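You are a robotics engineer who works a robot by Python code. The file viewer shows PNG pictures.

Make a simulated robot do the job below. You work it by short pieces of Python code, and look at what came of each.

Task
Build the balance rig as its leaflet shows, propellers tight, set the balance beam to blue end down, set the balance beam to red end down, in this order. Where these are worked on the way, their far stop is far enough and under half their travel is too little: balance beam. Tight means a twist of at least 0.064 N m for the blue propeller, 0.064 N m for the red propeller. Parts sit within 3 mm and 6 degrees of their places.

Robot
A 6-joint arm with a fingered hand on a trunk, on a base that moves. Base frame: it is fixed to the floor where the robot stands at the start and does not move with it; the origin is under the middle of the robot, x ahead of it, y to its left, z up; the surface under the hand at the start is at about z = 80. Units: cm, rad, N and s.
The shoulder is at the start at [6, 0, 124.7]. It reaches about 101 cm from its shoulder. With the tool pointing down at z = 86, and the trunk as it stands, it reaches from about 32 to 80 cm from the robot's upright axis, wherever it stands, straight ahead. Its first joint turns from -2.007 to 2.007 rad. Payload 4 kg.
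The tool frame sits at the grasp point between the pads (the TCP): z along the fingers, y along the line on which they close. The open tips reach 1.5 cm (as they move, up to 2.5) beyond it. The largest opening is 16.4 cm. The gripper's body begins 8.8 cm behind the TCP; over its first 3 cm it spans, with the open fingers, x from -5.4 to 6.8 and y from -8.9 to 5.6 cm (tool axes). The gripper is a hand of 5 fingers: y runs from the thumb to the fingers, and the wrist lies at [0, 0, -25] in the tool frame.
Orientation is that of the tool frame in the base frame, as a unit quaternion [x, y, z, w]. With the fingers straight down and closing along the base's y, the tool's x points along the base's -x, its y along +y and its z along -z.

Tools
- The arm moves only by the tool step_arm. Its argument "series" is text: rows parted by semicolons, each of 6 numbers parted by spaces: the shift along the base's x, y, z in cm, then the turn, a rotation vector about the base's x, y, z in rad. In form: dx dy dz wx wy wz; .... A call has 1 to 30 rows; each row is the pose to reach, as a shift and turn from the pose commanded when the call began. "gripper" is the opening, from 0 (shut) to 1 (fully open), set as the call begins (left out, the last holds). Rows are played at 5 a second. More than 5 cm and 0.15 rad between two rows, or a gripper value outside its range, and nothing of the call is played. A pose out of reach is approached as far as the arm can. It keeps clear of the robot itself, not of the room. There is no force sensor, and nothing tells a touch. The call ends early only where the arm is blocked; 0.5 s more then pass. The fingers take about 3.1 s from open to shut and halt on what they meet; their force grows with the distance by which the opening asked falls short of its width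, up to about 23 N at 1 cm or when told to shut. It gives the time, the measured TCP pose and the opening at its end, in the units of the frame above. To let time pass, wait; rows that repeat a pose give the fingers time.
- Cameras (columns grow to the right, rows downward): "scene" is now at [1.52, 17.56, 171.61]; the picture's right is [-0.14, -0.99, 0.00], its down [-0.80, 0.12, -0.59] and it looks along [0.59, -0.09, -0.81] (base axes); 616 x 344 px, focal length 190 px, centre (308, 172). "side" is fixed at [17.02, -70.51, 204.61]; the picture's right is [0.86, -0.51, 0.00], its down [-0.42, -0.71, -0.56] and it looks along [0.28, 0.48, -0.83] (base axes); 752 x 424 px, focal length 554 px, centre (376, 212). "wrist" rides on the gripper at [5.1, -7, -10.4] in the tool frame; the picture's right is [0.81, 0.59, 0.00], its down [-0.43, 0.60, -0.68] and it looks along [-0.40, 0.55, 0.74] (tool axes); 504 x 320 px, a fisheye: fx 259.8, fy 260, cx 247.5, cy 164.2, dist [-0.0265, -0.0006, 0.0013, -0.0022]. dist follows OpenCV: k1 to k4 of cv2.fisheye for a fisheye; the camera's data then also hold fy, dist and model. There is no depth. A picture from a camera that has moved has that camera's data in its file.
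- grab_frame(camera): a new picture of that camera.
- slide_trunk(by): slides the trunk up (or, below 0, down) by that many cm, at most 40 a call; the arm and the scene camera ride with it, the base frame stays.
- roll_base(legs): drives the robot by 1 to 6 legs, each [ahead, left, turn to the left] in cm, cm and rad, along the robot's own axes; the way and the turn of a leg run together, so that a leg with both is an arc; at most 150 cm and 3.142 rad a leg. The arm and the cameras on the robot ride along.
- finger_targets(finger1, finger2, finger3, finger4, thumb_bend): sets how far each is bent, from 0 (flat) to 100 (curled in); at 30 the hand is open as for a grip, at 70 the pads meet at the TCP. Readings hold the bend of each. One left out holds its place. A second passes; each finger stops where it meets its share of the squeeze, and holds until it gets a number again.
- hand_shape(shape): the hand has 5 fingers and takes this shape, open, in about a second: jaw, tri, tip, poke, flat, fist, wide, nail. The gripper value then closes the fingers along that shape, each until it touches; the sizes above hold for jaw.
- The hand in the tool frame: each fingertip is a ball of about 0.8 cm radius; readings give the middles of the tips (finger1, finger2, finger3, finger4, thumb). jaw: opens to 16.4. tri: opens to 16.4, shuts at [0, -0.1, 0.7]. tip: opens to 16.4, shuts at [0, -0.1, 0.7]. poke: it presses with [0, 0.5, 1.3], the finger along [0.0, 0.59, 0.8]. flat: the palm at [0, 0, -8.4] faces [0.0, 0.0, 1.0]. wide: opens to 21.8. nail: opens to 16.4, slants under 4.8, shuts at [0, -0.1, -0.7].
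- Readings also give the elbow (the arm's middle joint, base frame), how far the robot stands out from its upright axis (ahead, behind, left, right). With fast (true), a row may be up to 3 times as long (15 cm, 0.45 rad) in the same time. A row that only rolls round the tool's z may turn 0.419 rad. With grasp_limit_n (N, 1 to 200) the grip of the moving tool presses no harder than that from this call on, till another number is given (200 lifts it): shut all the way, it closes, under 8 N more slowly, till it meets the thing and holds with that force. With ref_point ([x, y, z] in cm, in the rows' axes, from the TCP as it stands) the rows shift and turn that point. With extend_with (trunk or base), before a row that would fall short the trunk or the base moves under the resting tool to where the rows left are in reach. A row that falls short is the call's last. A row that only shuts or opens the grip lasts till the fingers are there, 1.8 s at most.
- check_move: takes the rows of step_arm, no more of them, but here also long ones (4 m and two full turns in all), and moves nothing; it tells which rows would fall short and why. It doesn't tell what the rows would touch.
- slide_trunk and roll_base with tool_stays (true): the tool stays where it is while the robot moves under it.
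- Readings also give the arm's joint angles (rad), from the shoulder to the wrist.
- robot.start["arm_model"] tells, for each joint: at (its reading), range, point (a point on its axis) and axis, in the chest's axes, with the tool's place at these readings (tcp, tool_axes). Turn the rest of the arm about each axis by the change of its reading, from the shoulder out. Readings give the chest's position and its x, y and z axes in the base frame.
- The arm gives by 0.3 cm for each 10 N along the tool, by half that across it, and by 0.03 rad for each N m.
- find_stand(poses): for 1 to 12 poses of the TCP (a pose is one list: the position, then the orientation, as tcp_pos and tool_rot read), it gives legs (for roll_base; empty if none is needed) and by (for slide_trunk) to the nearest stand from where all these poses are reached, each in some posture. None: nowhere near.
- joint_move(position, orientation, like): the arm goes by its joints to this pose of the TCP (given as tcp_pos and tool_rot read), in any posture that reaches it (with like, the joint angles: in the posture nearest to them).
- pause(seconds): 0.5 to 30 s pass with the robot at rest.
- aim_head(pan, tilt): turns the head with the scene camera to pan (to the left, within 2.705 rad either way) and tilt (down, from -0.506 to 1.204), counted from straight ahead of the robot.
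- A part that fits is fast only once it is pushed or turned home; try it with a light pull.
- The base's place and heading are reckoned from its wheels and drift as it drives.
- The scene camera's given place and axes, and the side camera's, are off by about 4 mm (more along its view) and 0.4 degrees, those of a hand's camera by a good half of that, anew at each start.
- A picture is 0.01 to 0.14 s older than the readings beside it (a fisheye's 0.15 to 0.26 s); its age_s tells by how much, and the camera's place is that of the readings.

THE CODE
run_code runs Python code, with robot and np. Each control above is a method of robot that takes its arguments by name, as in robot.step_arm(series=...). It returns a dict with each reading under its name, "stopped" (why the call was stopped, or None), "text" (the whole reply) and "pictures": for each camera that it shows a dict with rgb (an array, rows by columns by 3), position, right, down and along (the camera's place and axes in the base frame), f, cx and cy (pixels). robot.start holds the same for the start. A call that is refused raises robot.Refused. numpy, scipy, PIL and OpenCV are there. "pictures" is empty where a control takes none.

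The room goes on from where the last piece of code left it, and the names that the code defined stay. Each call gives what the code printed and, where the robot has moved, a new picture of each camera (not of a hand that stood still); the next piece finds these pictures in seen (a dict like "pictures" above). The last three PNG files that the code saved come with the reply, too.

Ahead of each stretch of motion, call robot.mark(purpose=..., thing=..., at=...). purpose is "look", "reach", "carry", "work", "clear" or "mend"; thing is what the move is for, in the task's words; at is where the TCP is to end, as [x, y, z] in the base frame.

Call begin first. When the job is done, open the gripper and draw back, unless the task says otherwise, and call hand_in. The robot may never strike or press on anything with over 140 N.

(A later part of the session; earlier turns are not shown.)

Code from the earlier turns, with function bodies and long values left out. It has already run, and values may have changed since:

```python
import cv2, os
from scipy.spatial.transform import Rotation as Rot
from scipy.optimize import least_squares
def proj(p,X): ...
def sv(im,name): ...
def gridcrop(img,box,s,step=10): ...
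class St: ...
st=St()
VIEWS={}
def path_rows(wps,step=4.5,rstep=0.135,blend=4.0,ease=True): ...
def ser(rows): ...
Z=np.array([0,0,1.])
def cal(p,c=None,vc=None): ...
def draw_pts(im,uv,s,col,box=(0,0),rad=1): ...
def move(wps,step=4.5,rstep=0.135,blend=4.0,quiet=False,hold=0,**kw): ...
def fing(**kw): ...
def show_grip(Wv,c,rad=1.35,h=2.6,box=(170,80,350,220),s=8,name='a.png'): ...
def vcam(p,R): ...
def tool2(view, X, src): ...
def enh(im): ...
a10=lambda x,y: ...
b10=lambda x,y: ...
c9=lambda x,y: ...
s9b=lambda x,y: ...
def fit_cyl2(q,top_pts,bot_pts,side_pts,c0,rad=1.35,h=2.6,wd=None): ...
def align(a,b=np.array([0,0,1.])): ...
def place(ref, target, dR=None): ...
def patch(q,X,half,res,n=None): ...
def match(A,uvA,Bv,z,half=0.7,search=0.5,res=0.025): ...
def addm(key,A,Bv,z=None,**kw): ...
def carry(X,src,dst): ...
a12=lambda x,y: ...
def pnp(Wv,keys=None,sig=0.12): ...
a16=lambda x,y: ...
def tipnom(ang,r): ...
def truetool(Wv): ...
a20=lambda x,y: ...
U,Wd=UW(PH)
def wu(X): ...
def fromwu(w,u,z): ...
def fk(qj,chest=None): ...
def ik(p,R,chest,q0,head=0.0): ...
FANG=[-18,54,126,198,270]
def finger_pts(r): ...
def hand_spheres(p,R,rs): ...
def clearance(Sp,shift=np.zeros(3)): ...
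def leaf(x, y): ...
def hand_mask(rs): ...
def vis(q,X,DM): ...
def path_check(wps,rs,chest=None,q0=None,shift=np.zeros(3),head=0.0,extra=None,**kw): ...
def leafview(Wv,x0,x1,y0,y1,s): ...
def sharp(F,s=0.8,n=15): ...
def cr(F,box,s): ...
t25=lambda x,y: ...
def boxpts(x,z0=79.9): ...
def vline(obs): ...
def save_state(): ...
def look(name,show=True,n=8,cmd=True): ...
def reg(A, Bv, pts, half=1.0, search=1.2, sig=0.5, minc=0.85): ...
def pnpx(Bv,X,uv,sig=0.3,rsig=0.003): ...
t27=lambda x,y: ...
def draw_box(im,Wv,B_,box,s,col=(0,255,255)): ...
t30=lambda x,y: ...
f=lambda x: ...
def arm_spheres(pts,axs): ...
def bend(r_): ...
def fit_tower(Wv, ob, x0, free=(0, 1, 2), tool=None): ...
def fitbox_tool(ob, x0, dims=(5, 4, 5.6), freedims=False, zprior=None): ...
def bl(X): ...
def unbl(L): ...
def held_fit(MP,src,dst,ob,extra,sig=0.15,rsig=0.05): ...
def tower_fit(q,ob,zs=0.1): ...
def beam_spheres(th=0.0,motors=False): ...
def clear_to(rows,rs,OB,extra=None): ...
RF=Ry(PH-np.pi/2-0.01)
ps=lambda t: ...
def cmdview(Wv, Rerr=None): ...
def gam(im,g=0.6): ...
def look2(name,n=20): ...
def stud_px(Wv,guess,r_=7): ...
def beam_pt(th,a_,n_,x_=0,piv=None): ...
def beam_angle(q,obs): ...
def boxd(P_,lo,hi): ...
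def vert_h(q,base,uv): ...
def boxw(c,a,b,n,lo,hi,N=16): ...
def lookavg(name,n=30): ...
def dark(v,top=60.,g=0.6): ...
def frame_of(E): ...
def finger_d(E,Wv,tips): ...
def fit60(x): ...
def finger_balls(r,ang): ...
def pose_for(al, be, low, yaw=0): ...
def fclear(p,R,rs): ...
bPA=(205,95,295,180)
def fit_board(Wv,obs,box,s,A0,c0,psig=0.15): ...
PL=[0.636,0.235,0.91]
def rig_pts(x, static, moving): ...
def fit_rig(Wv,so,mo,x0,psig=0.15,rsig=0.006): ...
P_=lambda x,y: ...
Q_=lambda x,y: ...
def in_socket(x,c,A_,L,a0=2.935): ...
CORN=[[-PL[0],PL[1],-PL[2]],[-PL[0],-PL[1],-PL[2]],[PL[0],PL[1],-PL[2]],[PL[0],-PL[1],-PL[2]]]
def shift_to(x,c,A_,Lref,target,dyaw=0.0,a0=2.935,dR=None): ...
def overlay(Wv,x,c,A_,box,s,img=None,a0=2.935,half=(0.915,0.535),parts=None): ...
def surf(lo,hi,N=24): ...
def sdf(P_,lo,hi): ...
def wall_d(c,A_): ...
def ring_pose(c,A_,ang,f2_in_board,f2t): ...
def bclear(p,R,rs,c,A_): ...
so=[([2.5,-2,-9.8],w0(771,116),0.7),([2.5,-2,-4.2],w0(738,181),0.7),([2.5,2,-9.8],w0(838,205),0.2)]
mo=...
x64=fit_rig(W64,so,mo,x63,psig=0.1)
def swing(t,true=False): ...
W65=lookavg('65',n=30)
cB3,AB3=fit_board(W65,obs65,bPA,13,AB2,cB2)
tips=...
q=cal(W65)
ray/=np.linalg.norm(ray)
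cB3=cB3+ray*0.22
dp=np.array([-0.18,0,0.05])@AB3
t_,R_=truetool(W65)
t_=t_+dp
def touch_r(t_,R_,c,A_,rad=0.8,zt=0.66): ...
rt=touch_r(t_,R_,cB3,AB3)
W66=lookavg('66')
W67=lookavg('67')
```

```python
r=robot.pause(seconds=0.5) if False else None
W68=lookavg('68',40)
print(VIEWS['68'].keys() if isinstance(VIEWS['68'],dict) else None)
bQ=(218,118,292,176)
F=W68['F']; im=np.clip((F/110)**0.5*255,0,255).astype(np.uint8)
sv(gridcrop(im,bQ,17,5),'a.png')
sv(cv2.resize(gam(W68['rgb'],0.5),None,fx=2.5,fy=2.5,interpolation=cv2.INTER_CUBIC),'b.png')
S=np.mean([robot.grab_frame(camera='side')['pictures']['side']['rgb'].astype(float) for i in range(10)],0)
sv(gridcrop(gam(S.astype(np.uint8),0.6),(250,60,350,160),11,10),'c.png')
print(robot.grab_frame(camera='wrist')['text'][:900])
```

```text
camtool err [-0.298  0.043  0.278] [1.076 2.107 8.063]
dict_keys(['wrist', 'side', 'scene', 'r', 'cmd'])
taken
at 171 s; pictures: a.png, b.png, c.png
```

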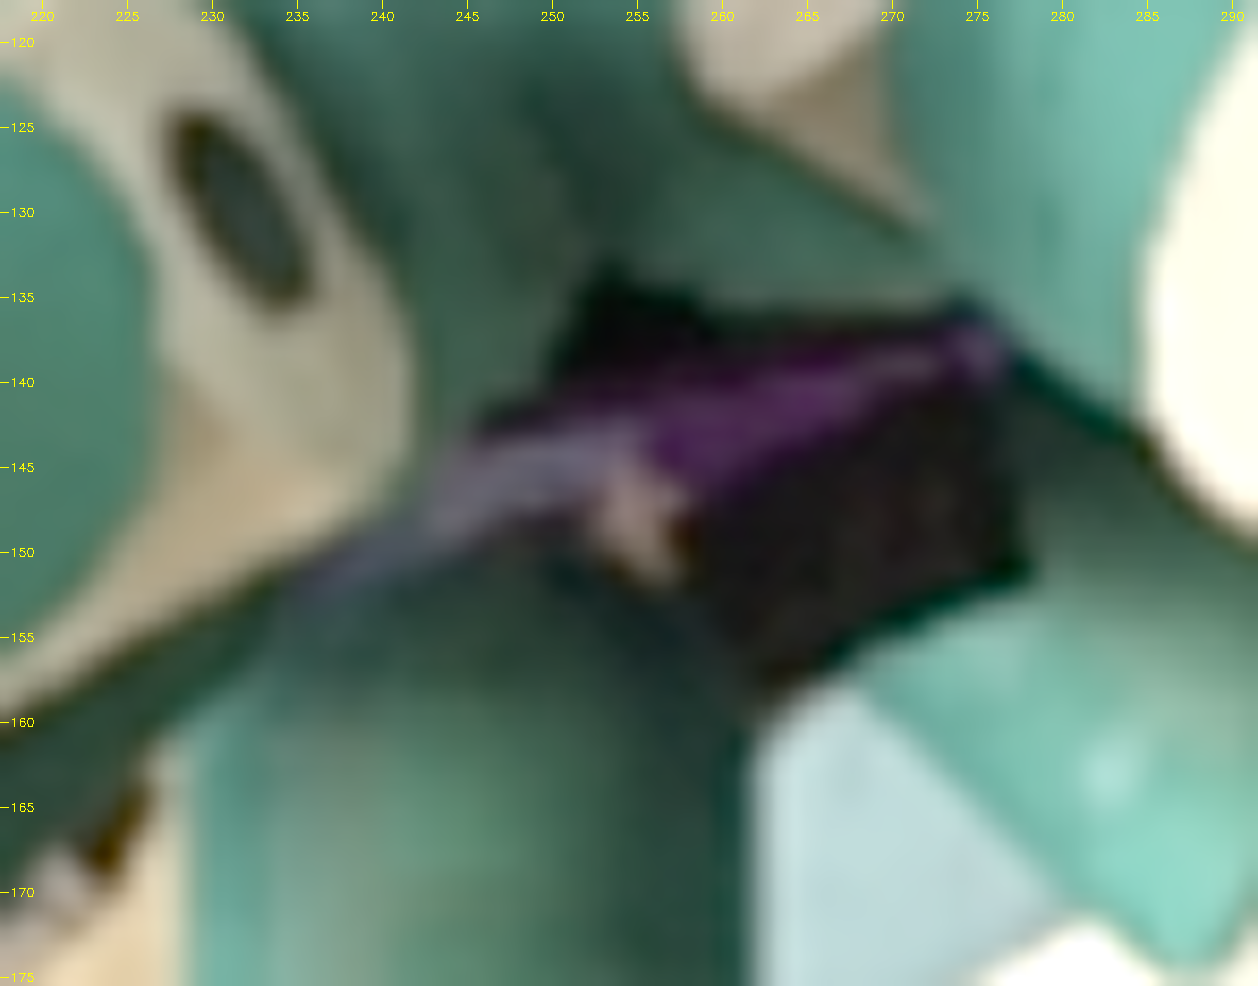

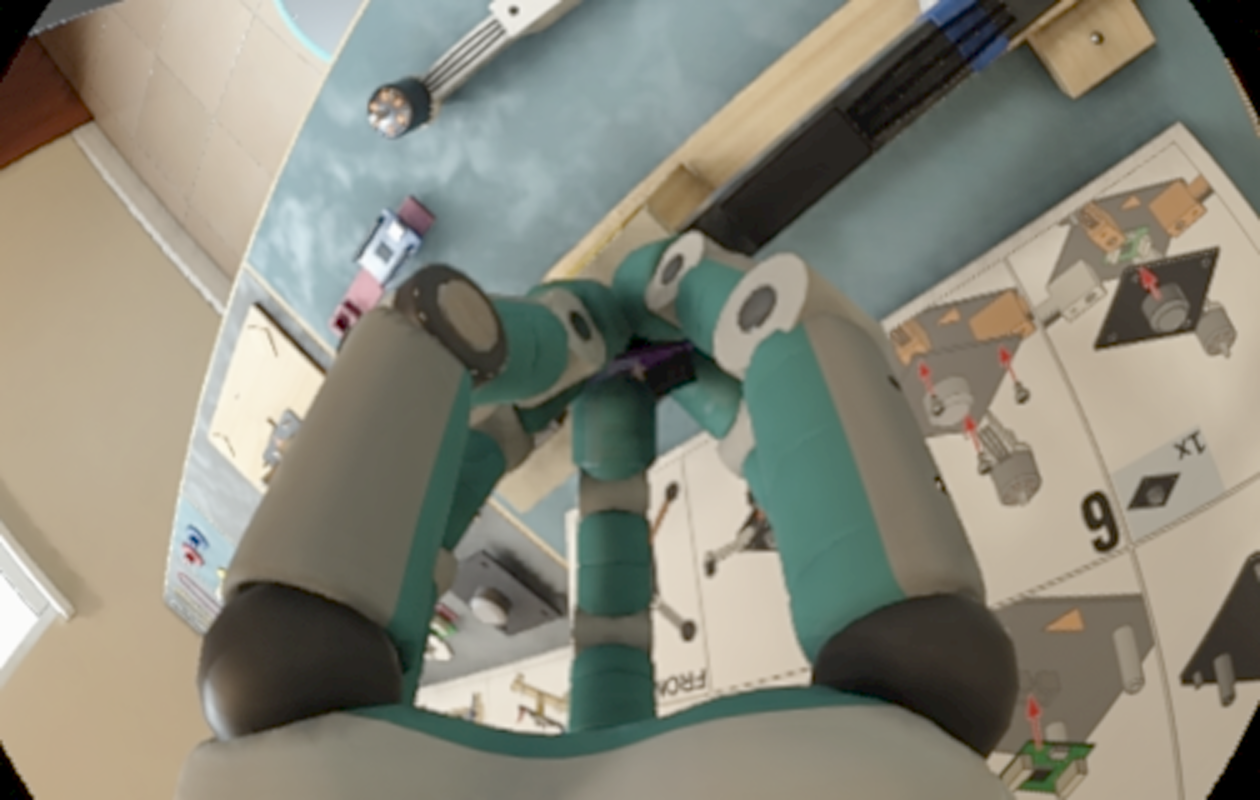

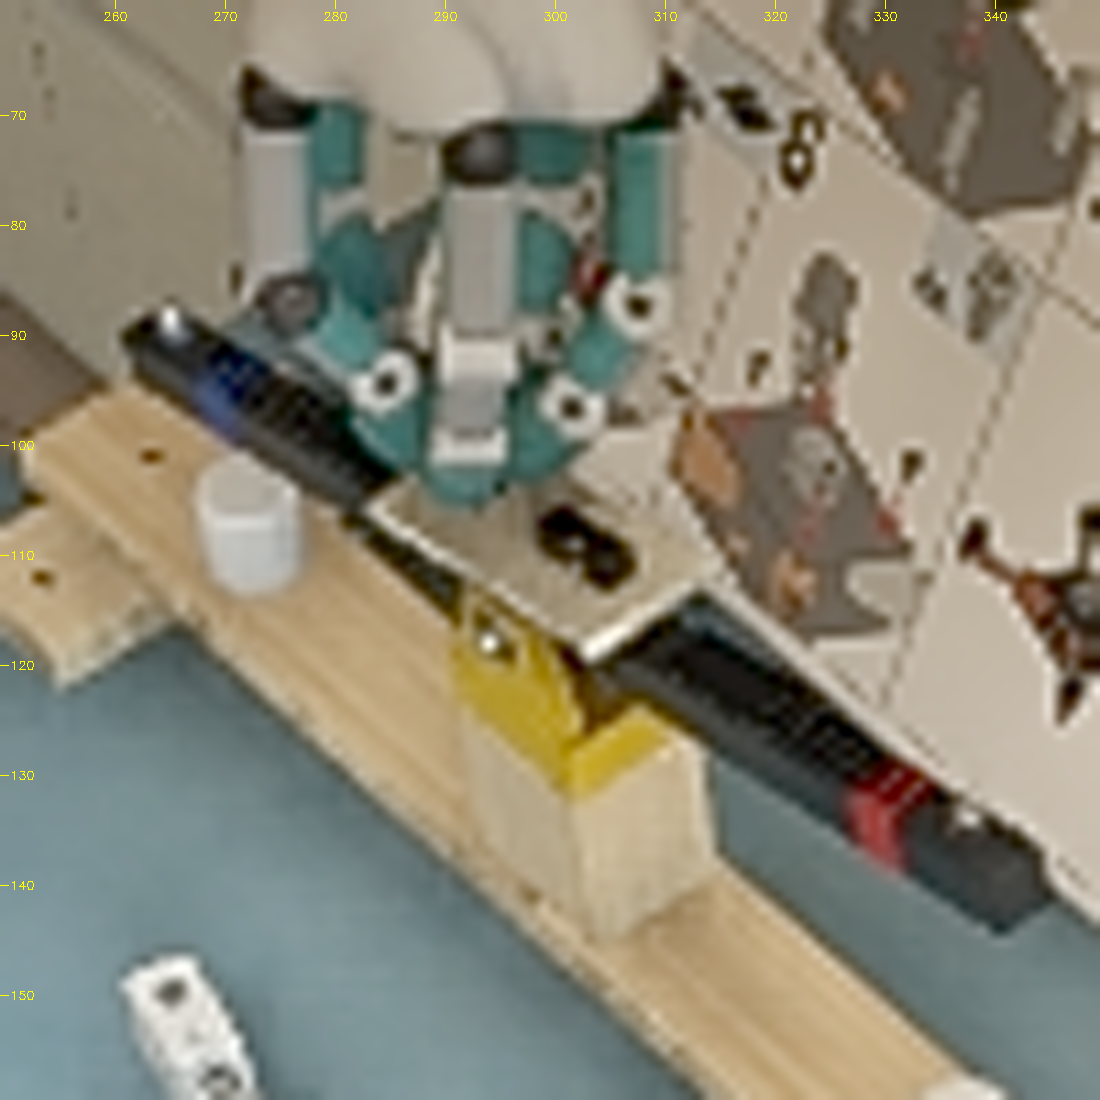

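```python
tips=np.array(st.last['fingertips']); t_,R_=truetool(W68); q=cal(W68)
BB=[([-1.19,-.98,-.16],[1.19,.98,0]),([-.92,.68,0],[.92,.95,.67]),([-PL[0],-PL[1],-PL[2]],[PL[0],PL[1],-.16])]
def tipd(c,A_,tips):
    out=[]
    for tp in tips:
        rad=np.r_[tp[:2]/np.linalg.norm(tp[:2]),0]
        seg=np.array([tp+t*(rad*1.3+[0,0,-1.8]) for t in np.linspace(0,1,8)]); L=(seg-c)@A_.T
        out.append([sdf(L,*b).min() if False else boxd(L,*b).min() for b in BB])
    return np.array(out)
ob=[([1.19,.98,-.08],(276.7,137.5),1),([.92,.95,.67],(278,151.2),1),([-.92,.68,.67],(261,160),0.5),([-.92,.68,0],(257.8,147.5),0.7),([1.19,-.98,-.08],(243.5,143.5),0.25),([-1.19,-.98,0],(230,156),0.15)]
def res(x,w=1):
    c=x[:3]; A_=Rot.from_rotvec(x[3:]).apply(A0t)
    X=t_+R_.apply(c+np.array([o[0] for o in ob])@A_)
    e=((proj(q,X)-np.array([o[1] for o in ob]))*np.array([o[2] for o in ob])[:,None]/0.5).ravel()
    d=tipd(c,A_,tips).min(1)
    return np.r_[e,w*np.minimum(d-0.76,0)/0.06,w*np.maximum(d-0.8,0)/0.2]
A0t=Rot.from_rotvec([-0.9,0,0]).apply(R_.inv().apply(AB3)); print(A0t)
best=[]
rng=np.random.default_rng(0)
for i in range(30):
    s=least_squares(res,np.r_[np.array([0,0.3,0.2])+rng.normal(0,.3,3),rng.normal(0,.25,3)],loss='soft_l1'); best.append((s.cost,s.x))
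best.sort(key=lambda a:a[0])
for c_,x in best[::4]: print(round(c_,1),x.round(2))
x=best[0][1]; cT=x[:3]; AT=Rot.from_rotvec(x[3:]).apply(A0t); print(cT,AT,res(x).round(1)); print(tipd(cT,AT,tips).round(2)); print(((tips-cT)@AT.T).round(2))
print('corners tool',(cT+np.array([[1.19,.98,-.16],[-1.19,.98,-.16],[1.19,-.98,0],[-1.19,-.98,0]]+CORN)@AT).round(2))
sv(overlay(W68,x64,t_+R_.apply(cT),R_.apply(AT),bQ,17,img=im),'a.png')
```

```text
[[ 0.799 -0.405  0.444]
 [ 0.6    0.589 -0.542]
 [ 0.042 -0.699 -0.714]]
9.6 [ 0.11  0.7   0.77  1.56  0.23 -0.15]
9.6 [ 0.11  0.7   0.77  1.56  0.23 -0.15]
15.8 [ 0.37  0.23  0.11  1.55  0.24 -0.19]
77.3 [ 0.41  0.25  0.15 -0.2  -0.57  0.38]
77.3 [ 0.41  0.25  0.15 -0.2  -0.57  0.38]
77.3 [ 0.41  0.25  0.15 -0.2  -0.57  0.38]
77.3 [ 0.41  0.25  0.15 -0.2  -0.57  0.38]
86.3 [ 0.24  0.63  0.47  0.24 -0.14  0.19]
[0.11  0.697 0.77 ] [[ 0.701 -0.402 -0.588]
 [ 0.693  0.576  0.433]
 [-0.165  0.712 -0.683]] [-0.2 -0.6  0.   1.  -0.2 -1.6 -0.2  0.4 -0.1  0.8  0.3 -0.3 -0.5 -6.5
 -1.5  0.  -1.9  0.   0.   0.   0.   0. ]
[[0.97 1.34 0.73]
 [0.45 0.37 1.17]
 [0.67 1.12 0.87]
 [0.78 2.39 1.41]
 [0.65 1.95 0.87]]
[[ 1.34  0.07 -1.12]
 [ 0.33  1.32  0.29]
 [-0.8  -0.44  0.67]
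 [-0.44 -1.65 -0.55]
 [ 0.74 -1.1  -0.79]]
corners tool [[ 1.65  0.67  0.6 ]
 [-0.02  1.63  2.  ]
 [ 0.27 -0.35 -0.35]
 [-1.4   0.61  1.05]
 [-0.02  0.44  1.87]
 [-0.35  0.17  1.66]
 [ 0.87 -0.07  1.12]
 [ 0.54 -0.34  0.92]]
at 171 s; pictures: a.png
```

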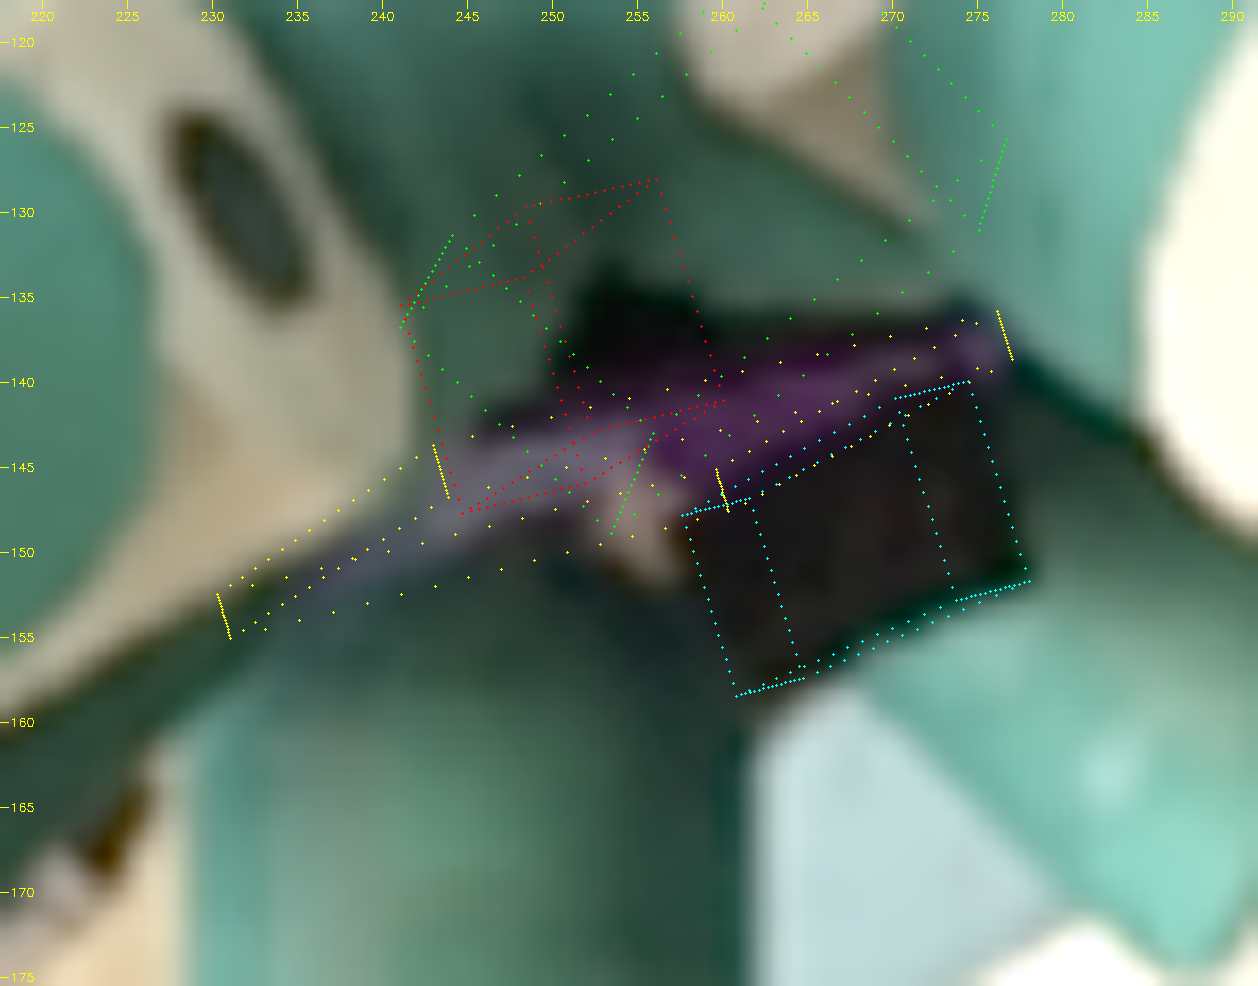

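```python
for k,v in VIEWS.items():
    if int(''.join(c for c in k if c.isdigit()) or 0)>=40:
        p,R=v['cmd'] if 'cmd' in v else (np.array(v['r']['tcp_pos']),Rot.from_quat(v['r']['tool_rot']))
        print(k,np.round(wu(p),1),np.round(R.apply([0,1,0])@np.array([Wd,U,Z]).T,2),v['r']['bend'])
```

```text
40 [60.3 20.7 84.8] [-0.31  0.95  0.02] [58.0, 58.0, 57.0, 61.0, 58.0]
41 [60.3 20.7 85.7] [-0.31  0.95  0.02] [58.0, 58.0, 56.0, 60.0, 58.0]
42 [60.3 20.7 85.4] [-0.31  0.95  0.02] [55.0, 55.0, 53.0, 56.0, 54.0]
43 [ 48.3 -42.6  92. ] [ 0.99 -0.1   0.  ] [10.0, 30.0, 30.0, 12.0, 31.0]
44 [ 48.5 -42.9  81.7] [ 0.99 -0.1   0.  ] [0.0, 54.0, 54.0, 0.0, 52.0]
45 [ 48.5 -42.9  81.7] [ 0.99 -0.1   0.  ] [16.0, 62.0, 62.0, 25.0, 59.0]
46 [ 48.5 -42.9  87.7] [ 0.99 -0.1   0.  ] [16.0, 62.0, 62.0, 26.0, 59.0]
47 [60.2 21.4 98.3] [-1.    0.01  0.  ] [16.0, 62.0, 62.0, 26.0, 59.0]
48 [59.8 21.2 92.1] [-1.   -0.01 -0.  ] [16.0, 62.0, 62.0, 26.0, 59.0]
49 [59.9 21.3 89.1] [-1.   -0.01 -0.  ] [16.0, 62.0, 62.0, 26.0, 58.0]
50 [59.9 21.3 90.2] [-1.   -0.01 -0.  ] [16.0, 62.0, 62.0, 26.0, 58.0]
51 [49.8  0.2 89.5] [ 1.   -0.01  0.  ] [30.0, 30.0, 30.0, 30.0, 28.0]
52 [50.6  0.1 84.6] [ 1.   -0.01  0.  ] [60.0, 60.0, 60.0, 60.0, 58.0]
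53 [50.6  0.1 81.9] [ 1.   -0.01  0.  ] [59.0, 59.0, 58.0, 59.0, 58.0]
54 [50.6  0.1 82.1] [ 1.   -0.01  0.  ] [65.0, 64.0, 64.0, 65.0, 66.0]
55 [50.6  0.1 85.7] [ 1.   -0.01  0.  ] [64.0, 65.0, 64.0, 64.0, 65.0]
56 [ 60.6  24.  101.3] [ 1.   -0.01  0.  ] [65.0, 63.0, 63.0, 64.0, 66.0]
57 [60.7 24.1 97.3] [ 1.    0.04 -0.02] [65.0, 63.0, 63.0, 64.0, 66.0]
58 [60.6 24.1 95.9] [ 1.    0.04 -0.02] [66.0, 64.0, 64.0, 64.0, 66.0]
59 [60.6 24.1 96.3] [ 1.    0.04 -0.02] [65.0, 64.0, 64.0, 65.0, 67.0]
60 [60.6 24.1 98.3] [ 1.    0.04 -0.02] [65.0, 64.0, 64.0, 65.0, 67.0]
61 [60.5 24.1 97. ] [0.97 0.22 0.14] [46.0, 64.0, 64.0, 65.0, 66.0]
62 [60.6 23.8 96.3] [0.95 0.26 0.14] [46.0, 64.0, 64.0, 65.0, 66.0]
63 [60.6 24.  96.2] [0.95 0.26 0.14] [46.0, 64.0, 64.0, 65.0, 66.0]
64 [60.4 24.3 96.5] [ 1.    0.03 -0.04] [46.0, 64.0, 60.0, 63.0, 63.0]
65 [60.2 24.6 96.7] [ 0.94 -0.25 -0.24] [58.0, 64.0, 60.0, 63.0, 63.0]
66 [60.3 24.5 96.7] [ 0.94 -0.25 -0.24] [63.0, 64.0, 63.0, 64.0, 64.0]
67 [60.3 24.5 96.7] [ 0.94 -0.25 -0.24] [66.0, 63.0, 67.0, 67.0, 67.0]
68 [60.3 24.5 96.7] [ 0.94 -0.25 -0.24] [66.0, 63.0, 67.0, 67.0, 67.0]
at 171 s; pictures: none, as the robot has not moved
```

```python
def topview(Wv,z,wr,ur,res=0.02,g=0.55):
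    q=cal(Wv); ws=np.arange(wr[1],wr[0],-res); us=np.arange(ur[1],ur[0],-res)
    X=ws[:,None,None]*Wd+us[None,:,None]*U+z*Z
    uv=proj(q,X.reshape(-1,3)).reshape(len(ws),len(us),2).astype(np.float32)
    im=cv2.remap(gam(Wv['rgb'],g),uv[...,0],uv[...,1],cv2.INTER_CUBIC).copy()
    for w in np.arange(np.ceil(wr[0]),wr[1]):
        y=int((wr[1]-w)/res); cv2.line(im,(0,y),(10,y),(255,255,0),1); cv2.putText(im,str(int(w)),(12,y+4),0,0.4,(255,255,0),1)
    for u in np.arange(np.ceil(ur[0]),ur[1]):
        x=int((ur[1]-u)/res); cv2.line(im,(x,0),(x,10),(255,255,0),1); cv2.putText(im,str(int(u)),(x-5,22),0,0.4,(255,255,0),1)
    return im
print(np.round(fromwu(1,0,0),3),Wd)
ims=[topview(VIEWS[k]['wrist'],81.1,(47,54),(-4,14),0.02) for k in ['51','55','56']]
sv(np.vstack(ims),'a.png')
sv(cv2.resize(gam(VIEWS['55']['wrist']['rgb'],0.5),None,fx=2.5,fy=2.5,interpolation=cv2.INTER_CUBIC),'b.png')
sv(cv2.resize(gam(VIEWS['51']['wrist']['rgb'],0.5),None,fx=2.5,fy=2.5,interpolation=cv2.INTER_CUBIC),'c.png')
```

```text
[0.978 0.209 0.   ] [0.978 0.209 0.   ]
at 171 s; pictures: a.png, b.png, c.png
```

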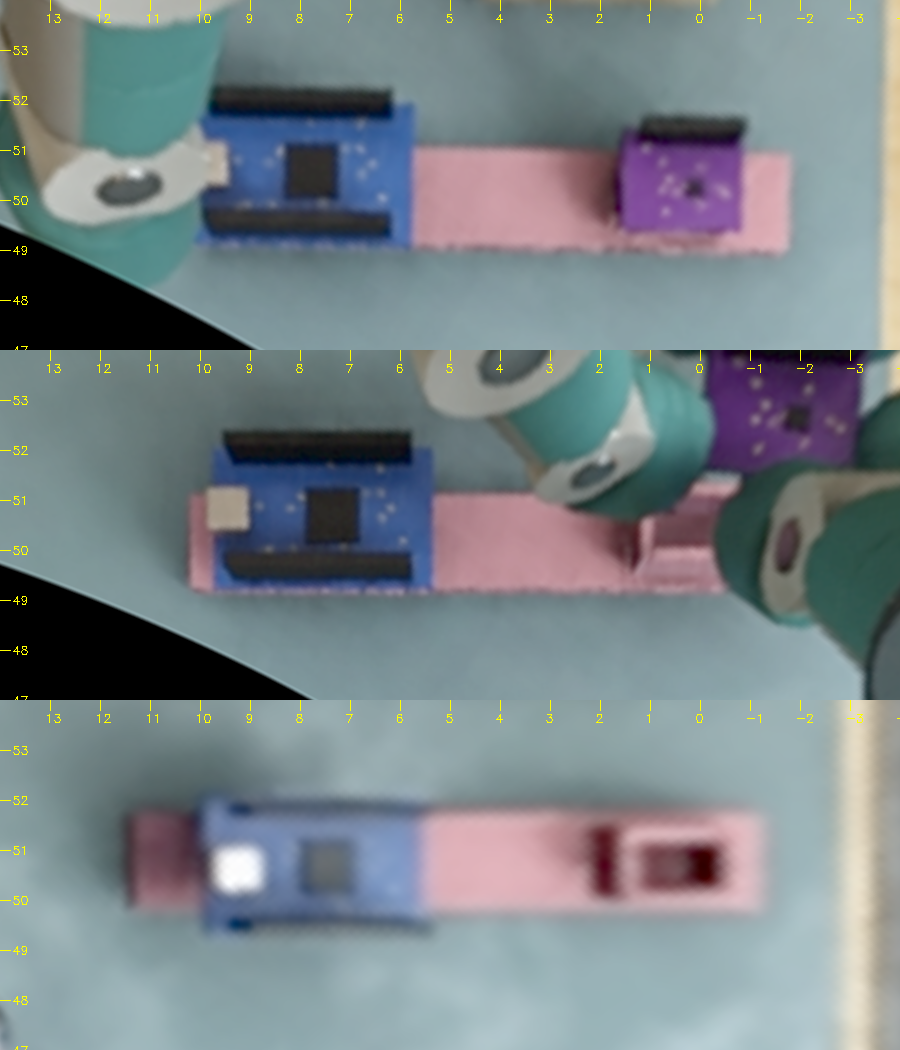

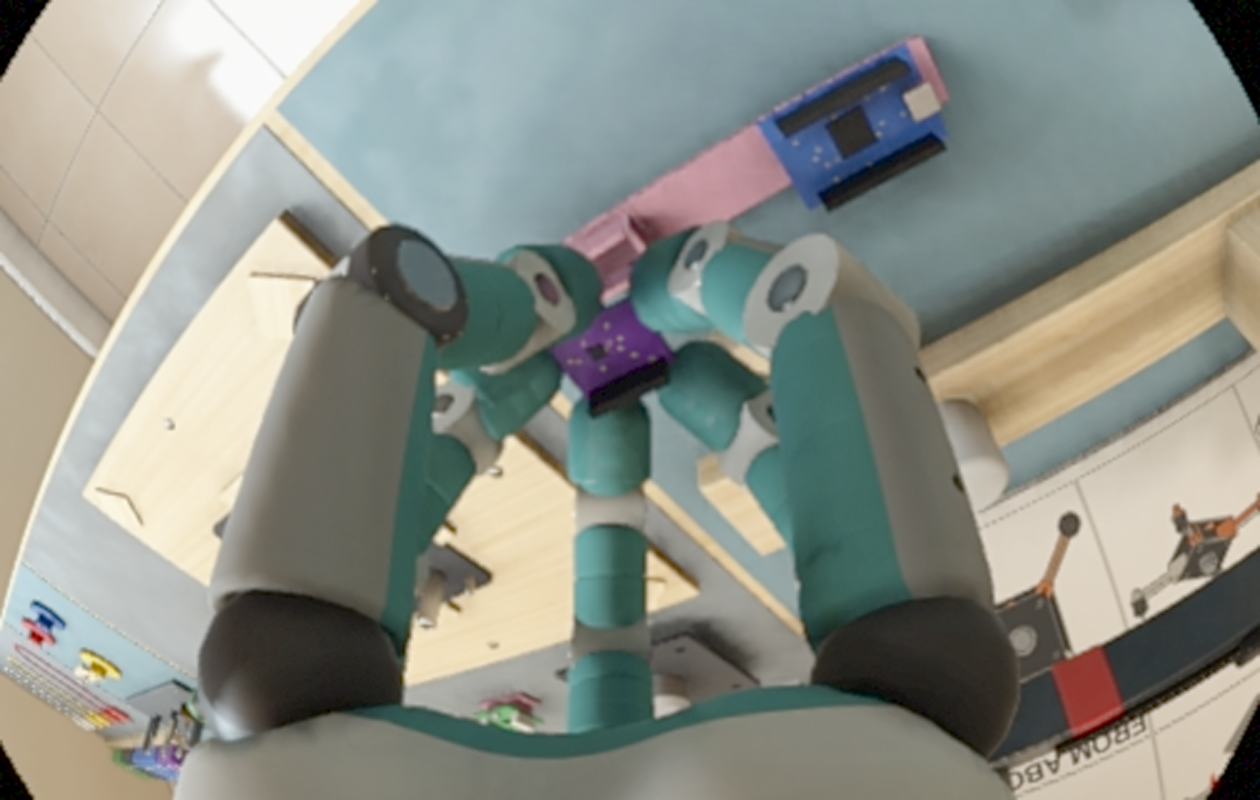

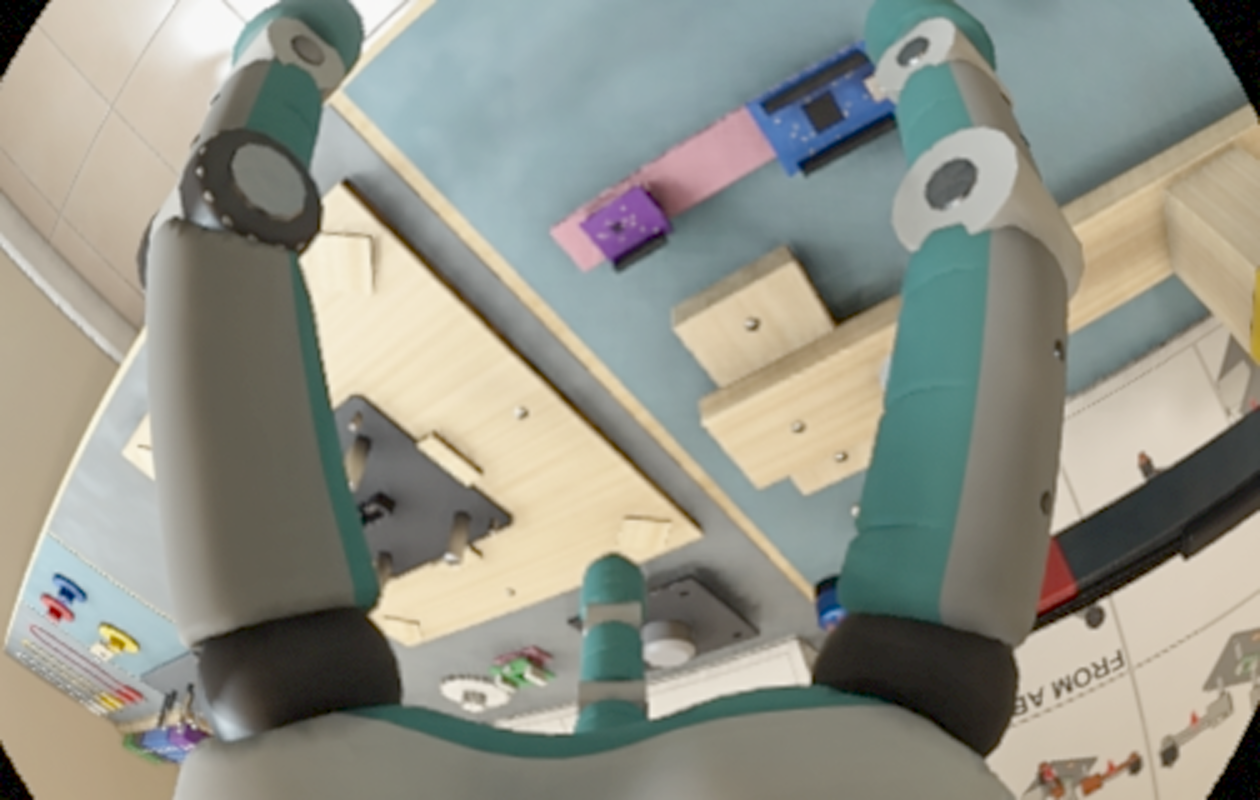

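```python
def draw_tips(im,Wv,tips,box,s,rad=0.8):
    t_,R_=truetool(Wv); q=cal(Wv)
    for tp in tips:
        X=t_+R_.apply(tp); d=X-q['position']; d/=np.linalg.norm(d); e1=np.cross(d,[0,0,1]); e1/=np.linalg.norm(e1); e2=np.cross(d,e1)
        a=np.linspace(0,2*np.pi,60)[:,None]; draw_pts(im,proj(q,np.vstack([X+rad*(np.cos(a)*e1+np.sin(a)*e2),X])),s,(255,128,0),box,1)
    return im
bR=(200,90,310,190)
i1=draw_tips(gridcrop(gam(W68['rgb'],0.45),bR,10,5),W68,tips,bR,10)
i2=draw_tips(gridcrop(gam(W66['rgb'],0.45),bR,10,5),W66,np.array(VIEWS['66']['r']['fingertips']),bR,10)
sv(i1,'a.png'); sv(i2,'b.png'); print(VIEWS['68']['r']['fingertips'],VIEWS['67']['r']['fingertips'])
```

```text
[[1.28, -0.6, 0.78], [1.21, 1.53, 0.95], [-0.87, 1.24, 0.59], [-1.25, -0.47, 0.69], [0.0, -0.8, 0.4]] [[1.28, -0.6, 0.78], [1.21, 1.53, 0.95], [-0.87, 1.24, 0.59], [-1.25, -0.47, 0.69], [0.0, -0.8, 0.4]]
at 171 s; pictures: a.png, b.png
```

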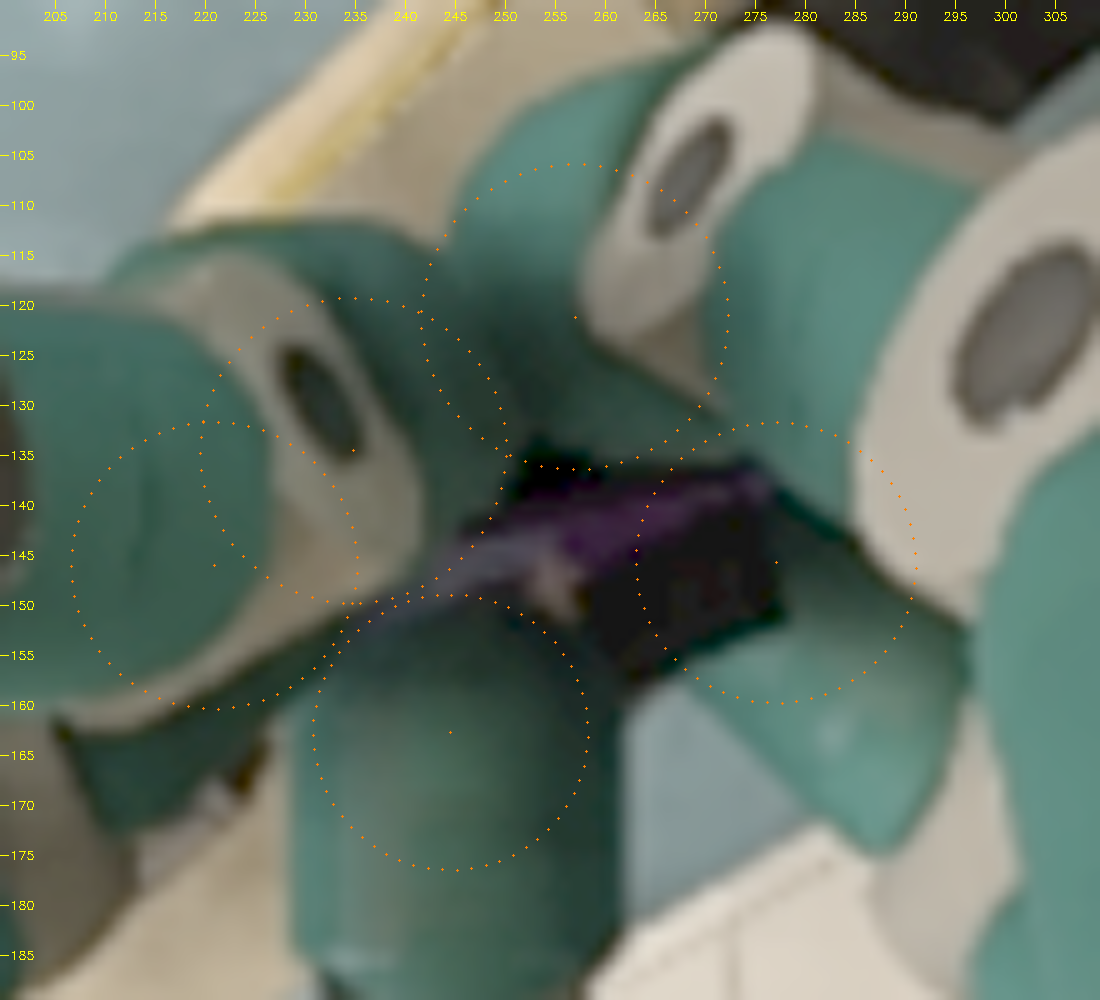

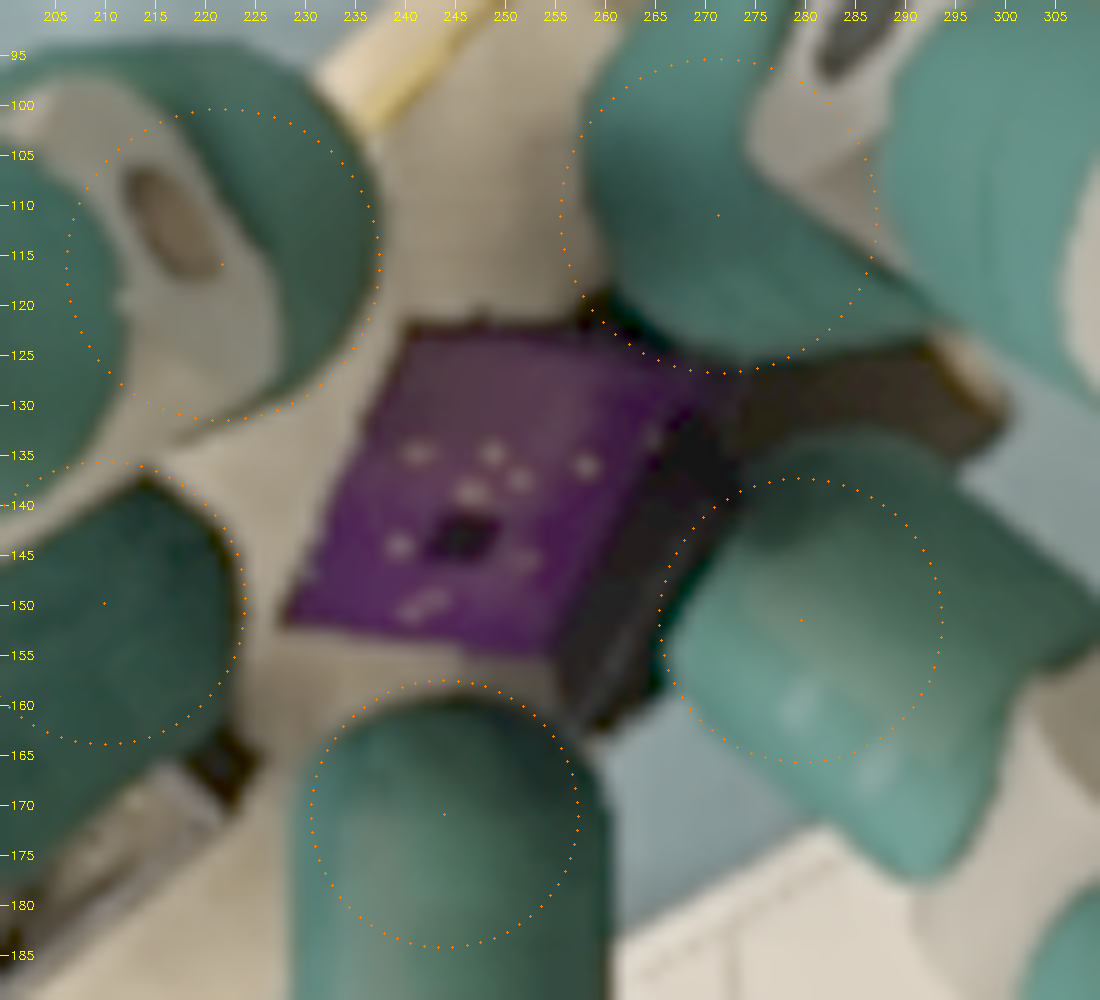

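```python
W68=lookavg('68',120)
F=W68['F']; bQ2=(226,124,286,168)
im=np.clip((np.maximum(F-1,0)/45)**0.7*255,0,255).astype(np.uint8)
sv(gridcrop(im,bQ2,20,5),'a.png')
sv(gridcrop(gam(VIEWS['60']['wrist']['rgb'],0.45),bPA,12,5),'b.png')
```

```text
camtool err [-0.298  0.043  0.278] [1.076 2.107 8.063]
at 171 s; pictures: a.png, b.png
```

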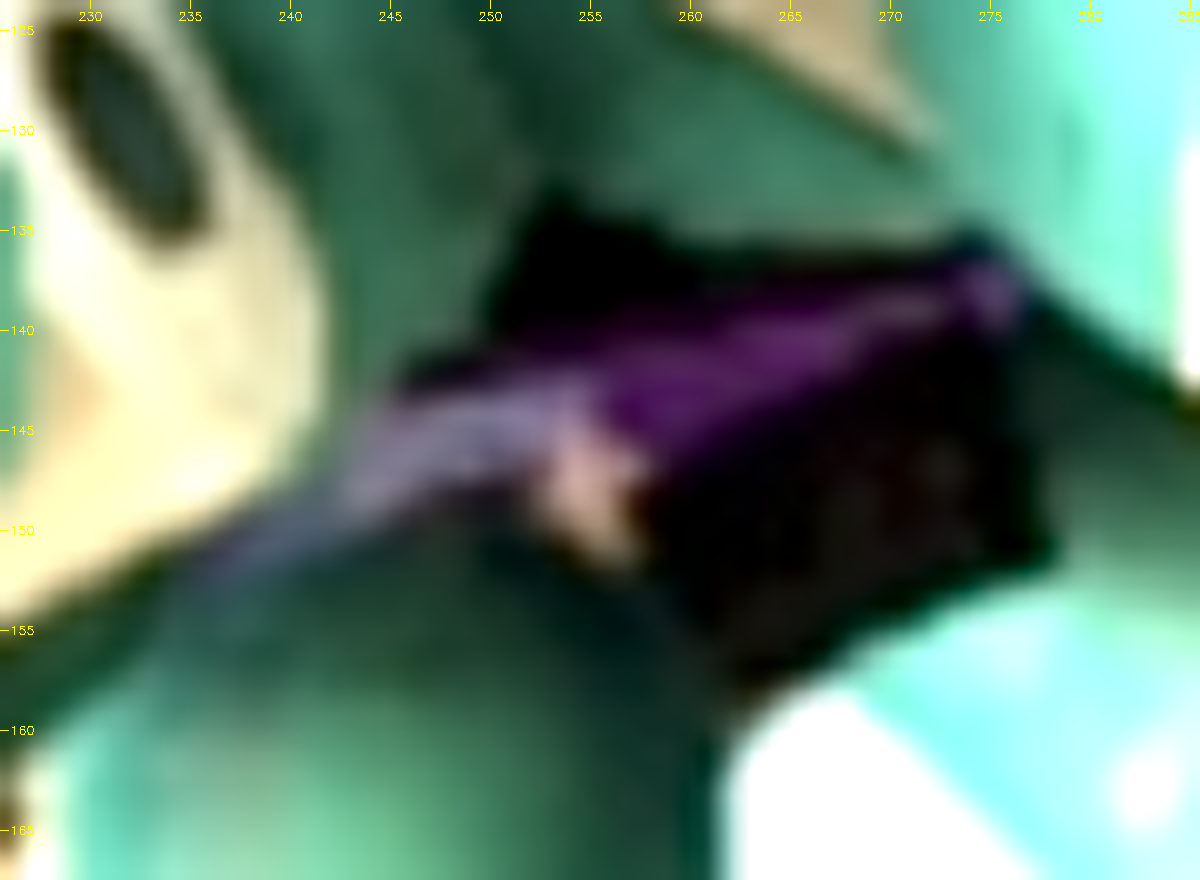

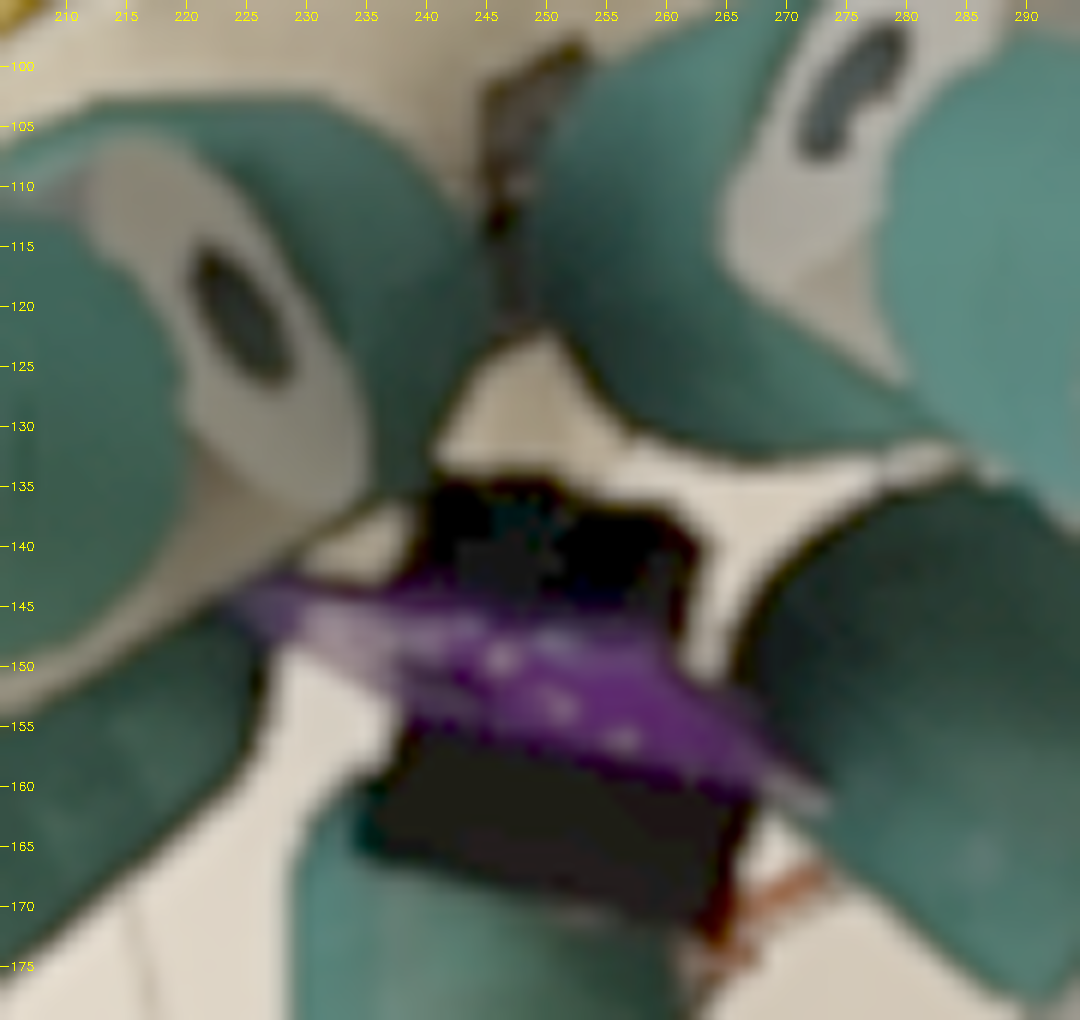

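```python
def minrot(a,b):
    a=np.array(a)/np.linalg.norm(a); b=np.array(b)/np.linalg.norm(b); w=np.cross(a,b); s=np.linalg.norm(w)
    return Rot.from_rotvec(w/max(s,1e-12)*np.arctan2(s,a@b))
def hand_for(AT,alpha):
    R0=RF
    n=R0.apply(AT[2]); R1=Rot.from_rotvec(minrot(n,Z).as_rotvec()/minrot(n,Z).magnitude()*np.radians(alpha))*R0
    a=minrot(R1.apply(AT[2]),Z).apply(R1.apply(AT[0])); yaw=np.arctan2(np.cross(a,U)@Z,a@U)
    return Rot.from_rotvec(Z*yaw)*R1
Rrel=hand_for(AT,12)
POCK=fromwu(50.6,0.15,81.05)
print(np.round(Rrel.apply(np.eye(3))@np.array([U,Wd,Z]).T,2)); print(np.round(Rrel.apply(AT)@np.array([U,Wd,Z]).T,2))
cor=cT+np.array(CORN[0])@AT
pRel=POCK+(-0.55)*U+0.25*Wd-Rrel.apply(cor)
print(wu(pRel)); print(np.round((pRel+Rrel.apply(tips)-POCK)@np.array([U,Wd,Z]).T,2))
wps=[(st.p+[0,0,2.5],st.R),(fromwu(52.5,19,99.5),None),(fromwu(50.5,3,91),Rrel),(pRel+[0,0,3.0],Rrel)]
wps[1]=(wps[1][0],Rot.from_rotvec(0.4*(Rrel*st.R.inv()).as_rotvec())*st.R)
rows=path_rows(wps); print(len(rows)); print(robot.check_move(series=ser(rows))['text'][:400])
```

```text
[[ 0.76  0.65 -0.05]
 [-0.63  0.75  0.2 ]
 [-0.17  0.12 -0.98]]
[[ 0.88  0.09  0.46]
 [ 0.09  0.94 -0.34]
 [-0.46  0.34  0.82]]
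[50.306  0.21  82.786]
[[ 1.28  0.19  0.79]
 [-0.16  1.76  1.06]
 [-1.48  0.14  1.45]
 [-0.7  -1.38  1.02]
 [ 0.5  -0.84  1.18]]
9
every row is in reach
fingertips at the last pose, as now bent (base frame): [[48.9, 12.1, 84.9], [50.8, 11.0, 85.2], [49.5, 9.3, 85.6], [47.9, 9.8, 85.0], [48.1, 11.1, 85.3]]
at 171 s; pictures: scene, wrist, side
```

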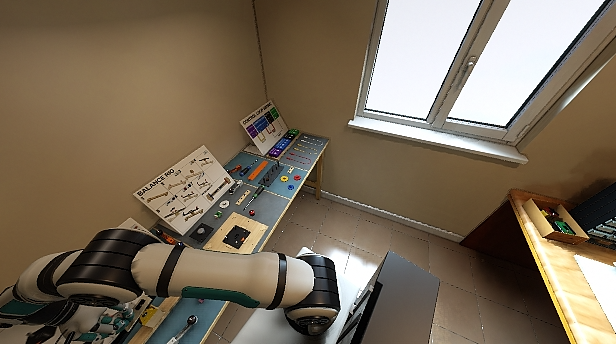

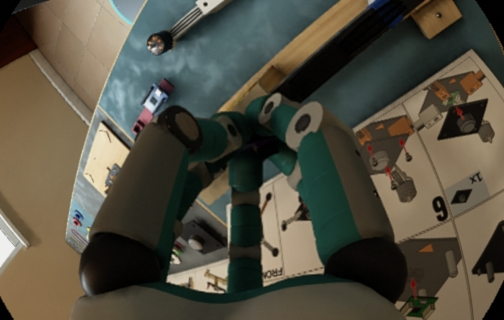

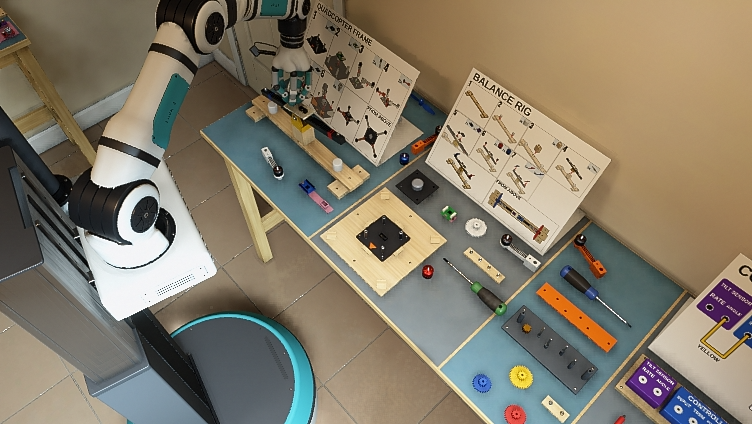

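```python
rs=[1.4,1.95,1.5,1.35,1.0]
rows=path_rows(wps,step=3.2,rstep=0.1)
cl=clear_to(rows,rs,beam_spheres(-0.165)); print(cl); path_check(wps,rs)
if cl[1:].min()>0.6:
    robot.mark(purpose='mend',thing='purple board',at=[float(v) for v in wps[-1][0]])
    r=move(wps,step=3.2,rstep=0.1,hold=2)
    W69=lookavg('69',60)
    sv(gridcrop(np.clip((np.maximum(W69['F']-1,0)/110)**0.55*255,0,255).astype(np.uint8),bQ,17,5),'a.png')
    sv(topview(W69,81.1,(47,54),(-4,14),0.02),'b.png')
```

```text
[1.7 2.5 3.2 3.7 3.7 4.2 3.5 2.8 2.5 3.  4.2 4.7]
9 rows; ik ok True hand {'wall': 30.5, 'table': 4.1, 'quad': 13.1, 'rig': 28.3} arm {'wall': 29.2, 'table': 25.9, 'quad': 19.6, 'rig': 40.7} 
  q end [-0.336  0.741  0.     2.123 -0.813  0.253  1.621] qmin [-0.653  0.588  0.     1.203 -0.813  0.253  0.696] qmax [-0.336  0.96   0.     2.134 -0.022  1.296  1.621]
t 174.4 tcp [48.53, 10.67, 85.97] rot [0.853, 0.512, 0.033, 0.1] open 0.03 stopped None
  err [-0.617 -0.071  0.184] rot err(mrad) [-0.115 -1.853  8.512] joints [-0.339, 0.728, 0.0, 2.145, -0.86, 0.241, 1.665]
  bend [67.0, 67.0, 66.0, 67.0, 68.0] tips [[1.42, -0.36, 0.75], [0.94, 0.95, 0.75], [-0.89, 1.37, 0.7], [-1.13, -0.42, 0.69], [0.0, -1.15, 0.59]]
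camtool err [-0.606 -0.162  0.259] [-0.143 -2.639  9.808]
at 174 s; pictures: scene, wrist, side, a.png, b.png
```

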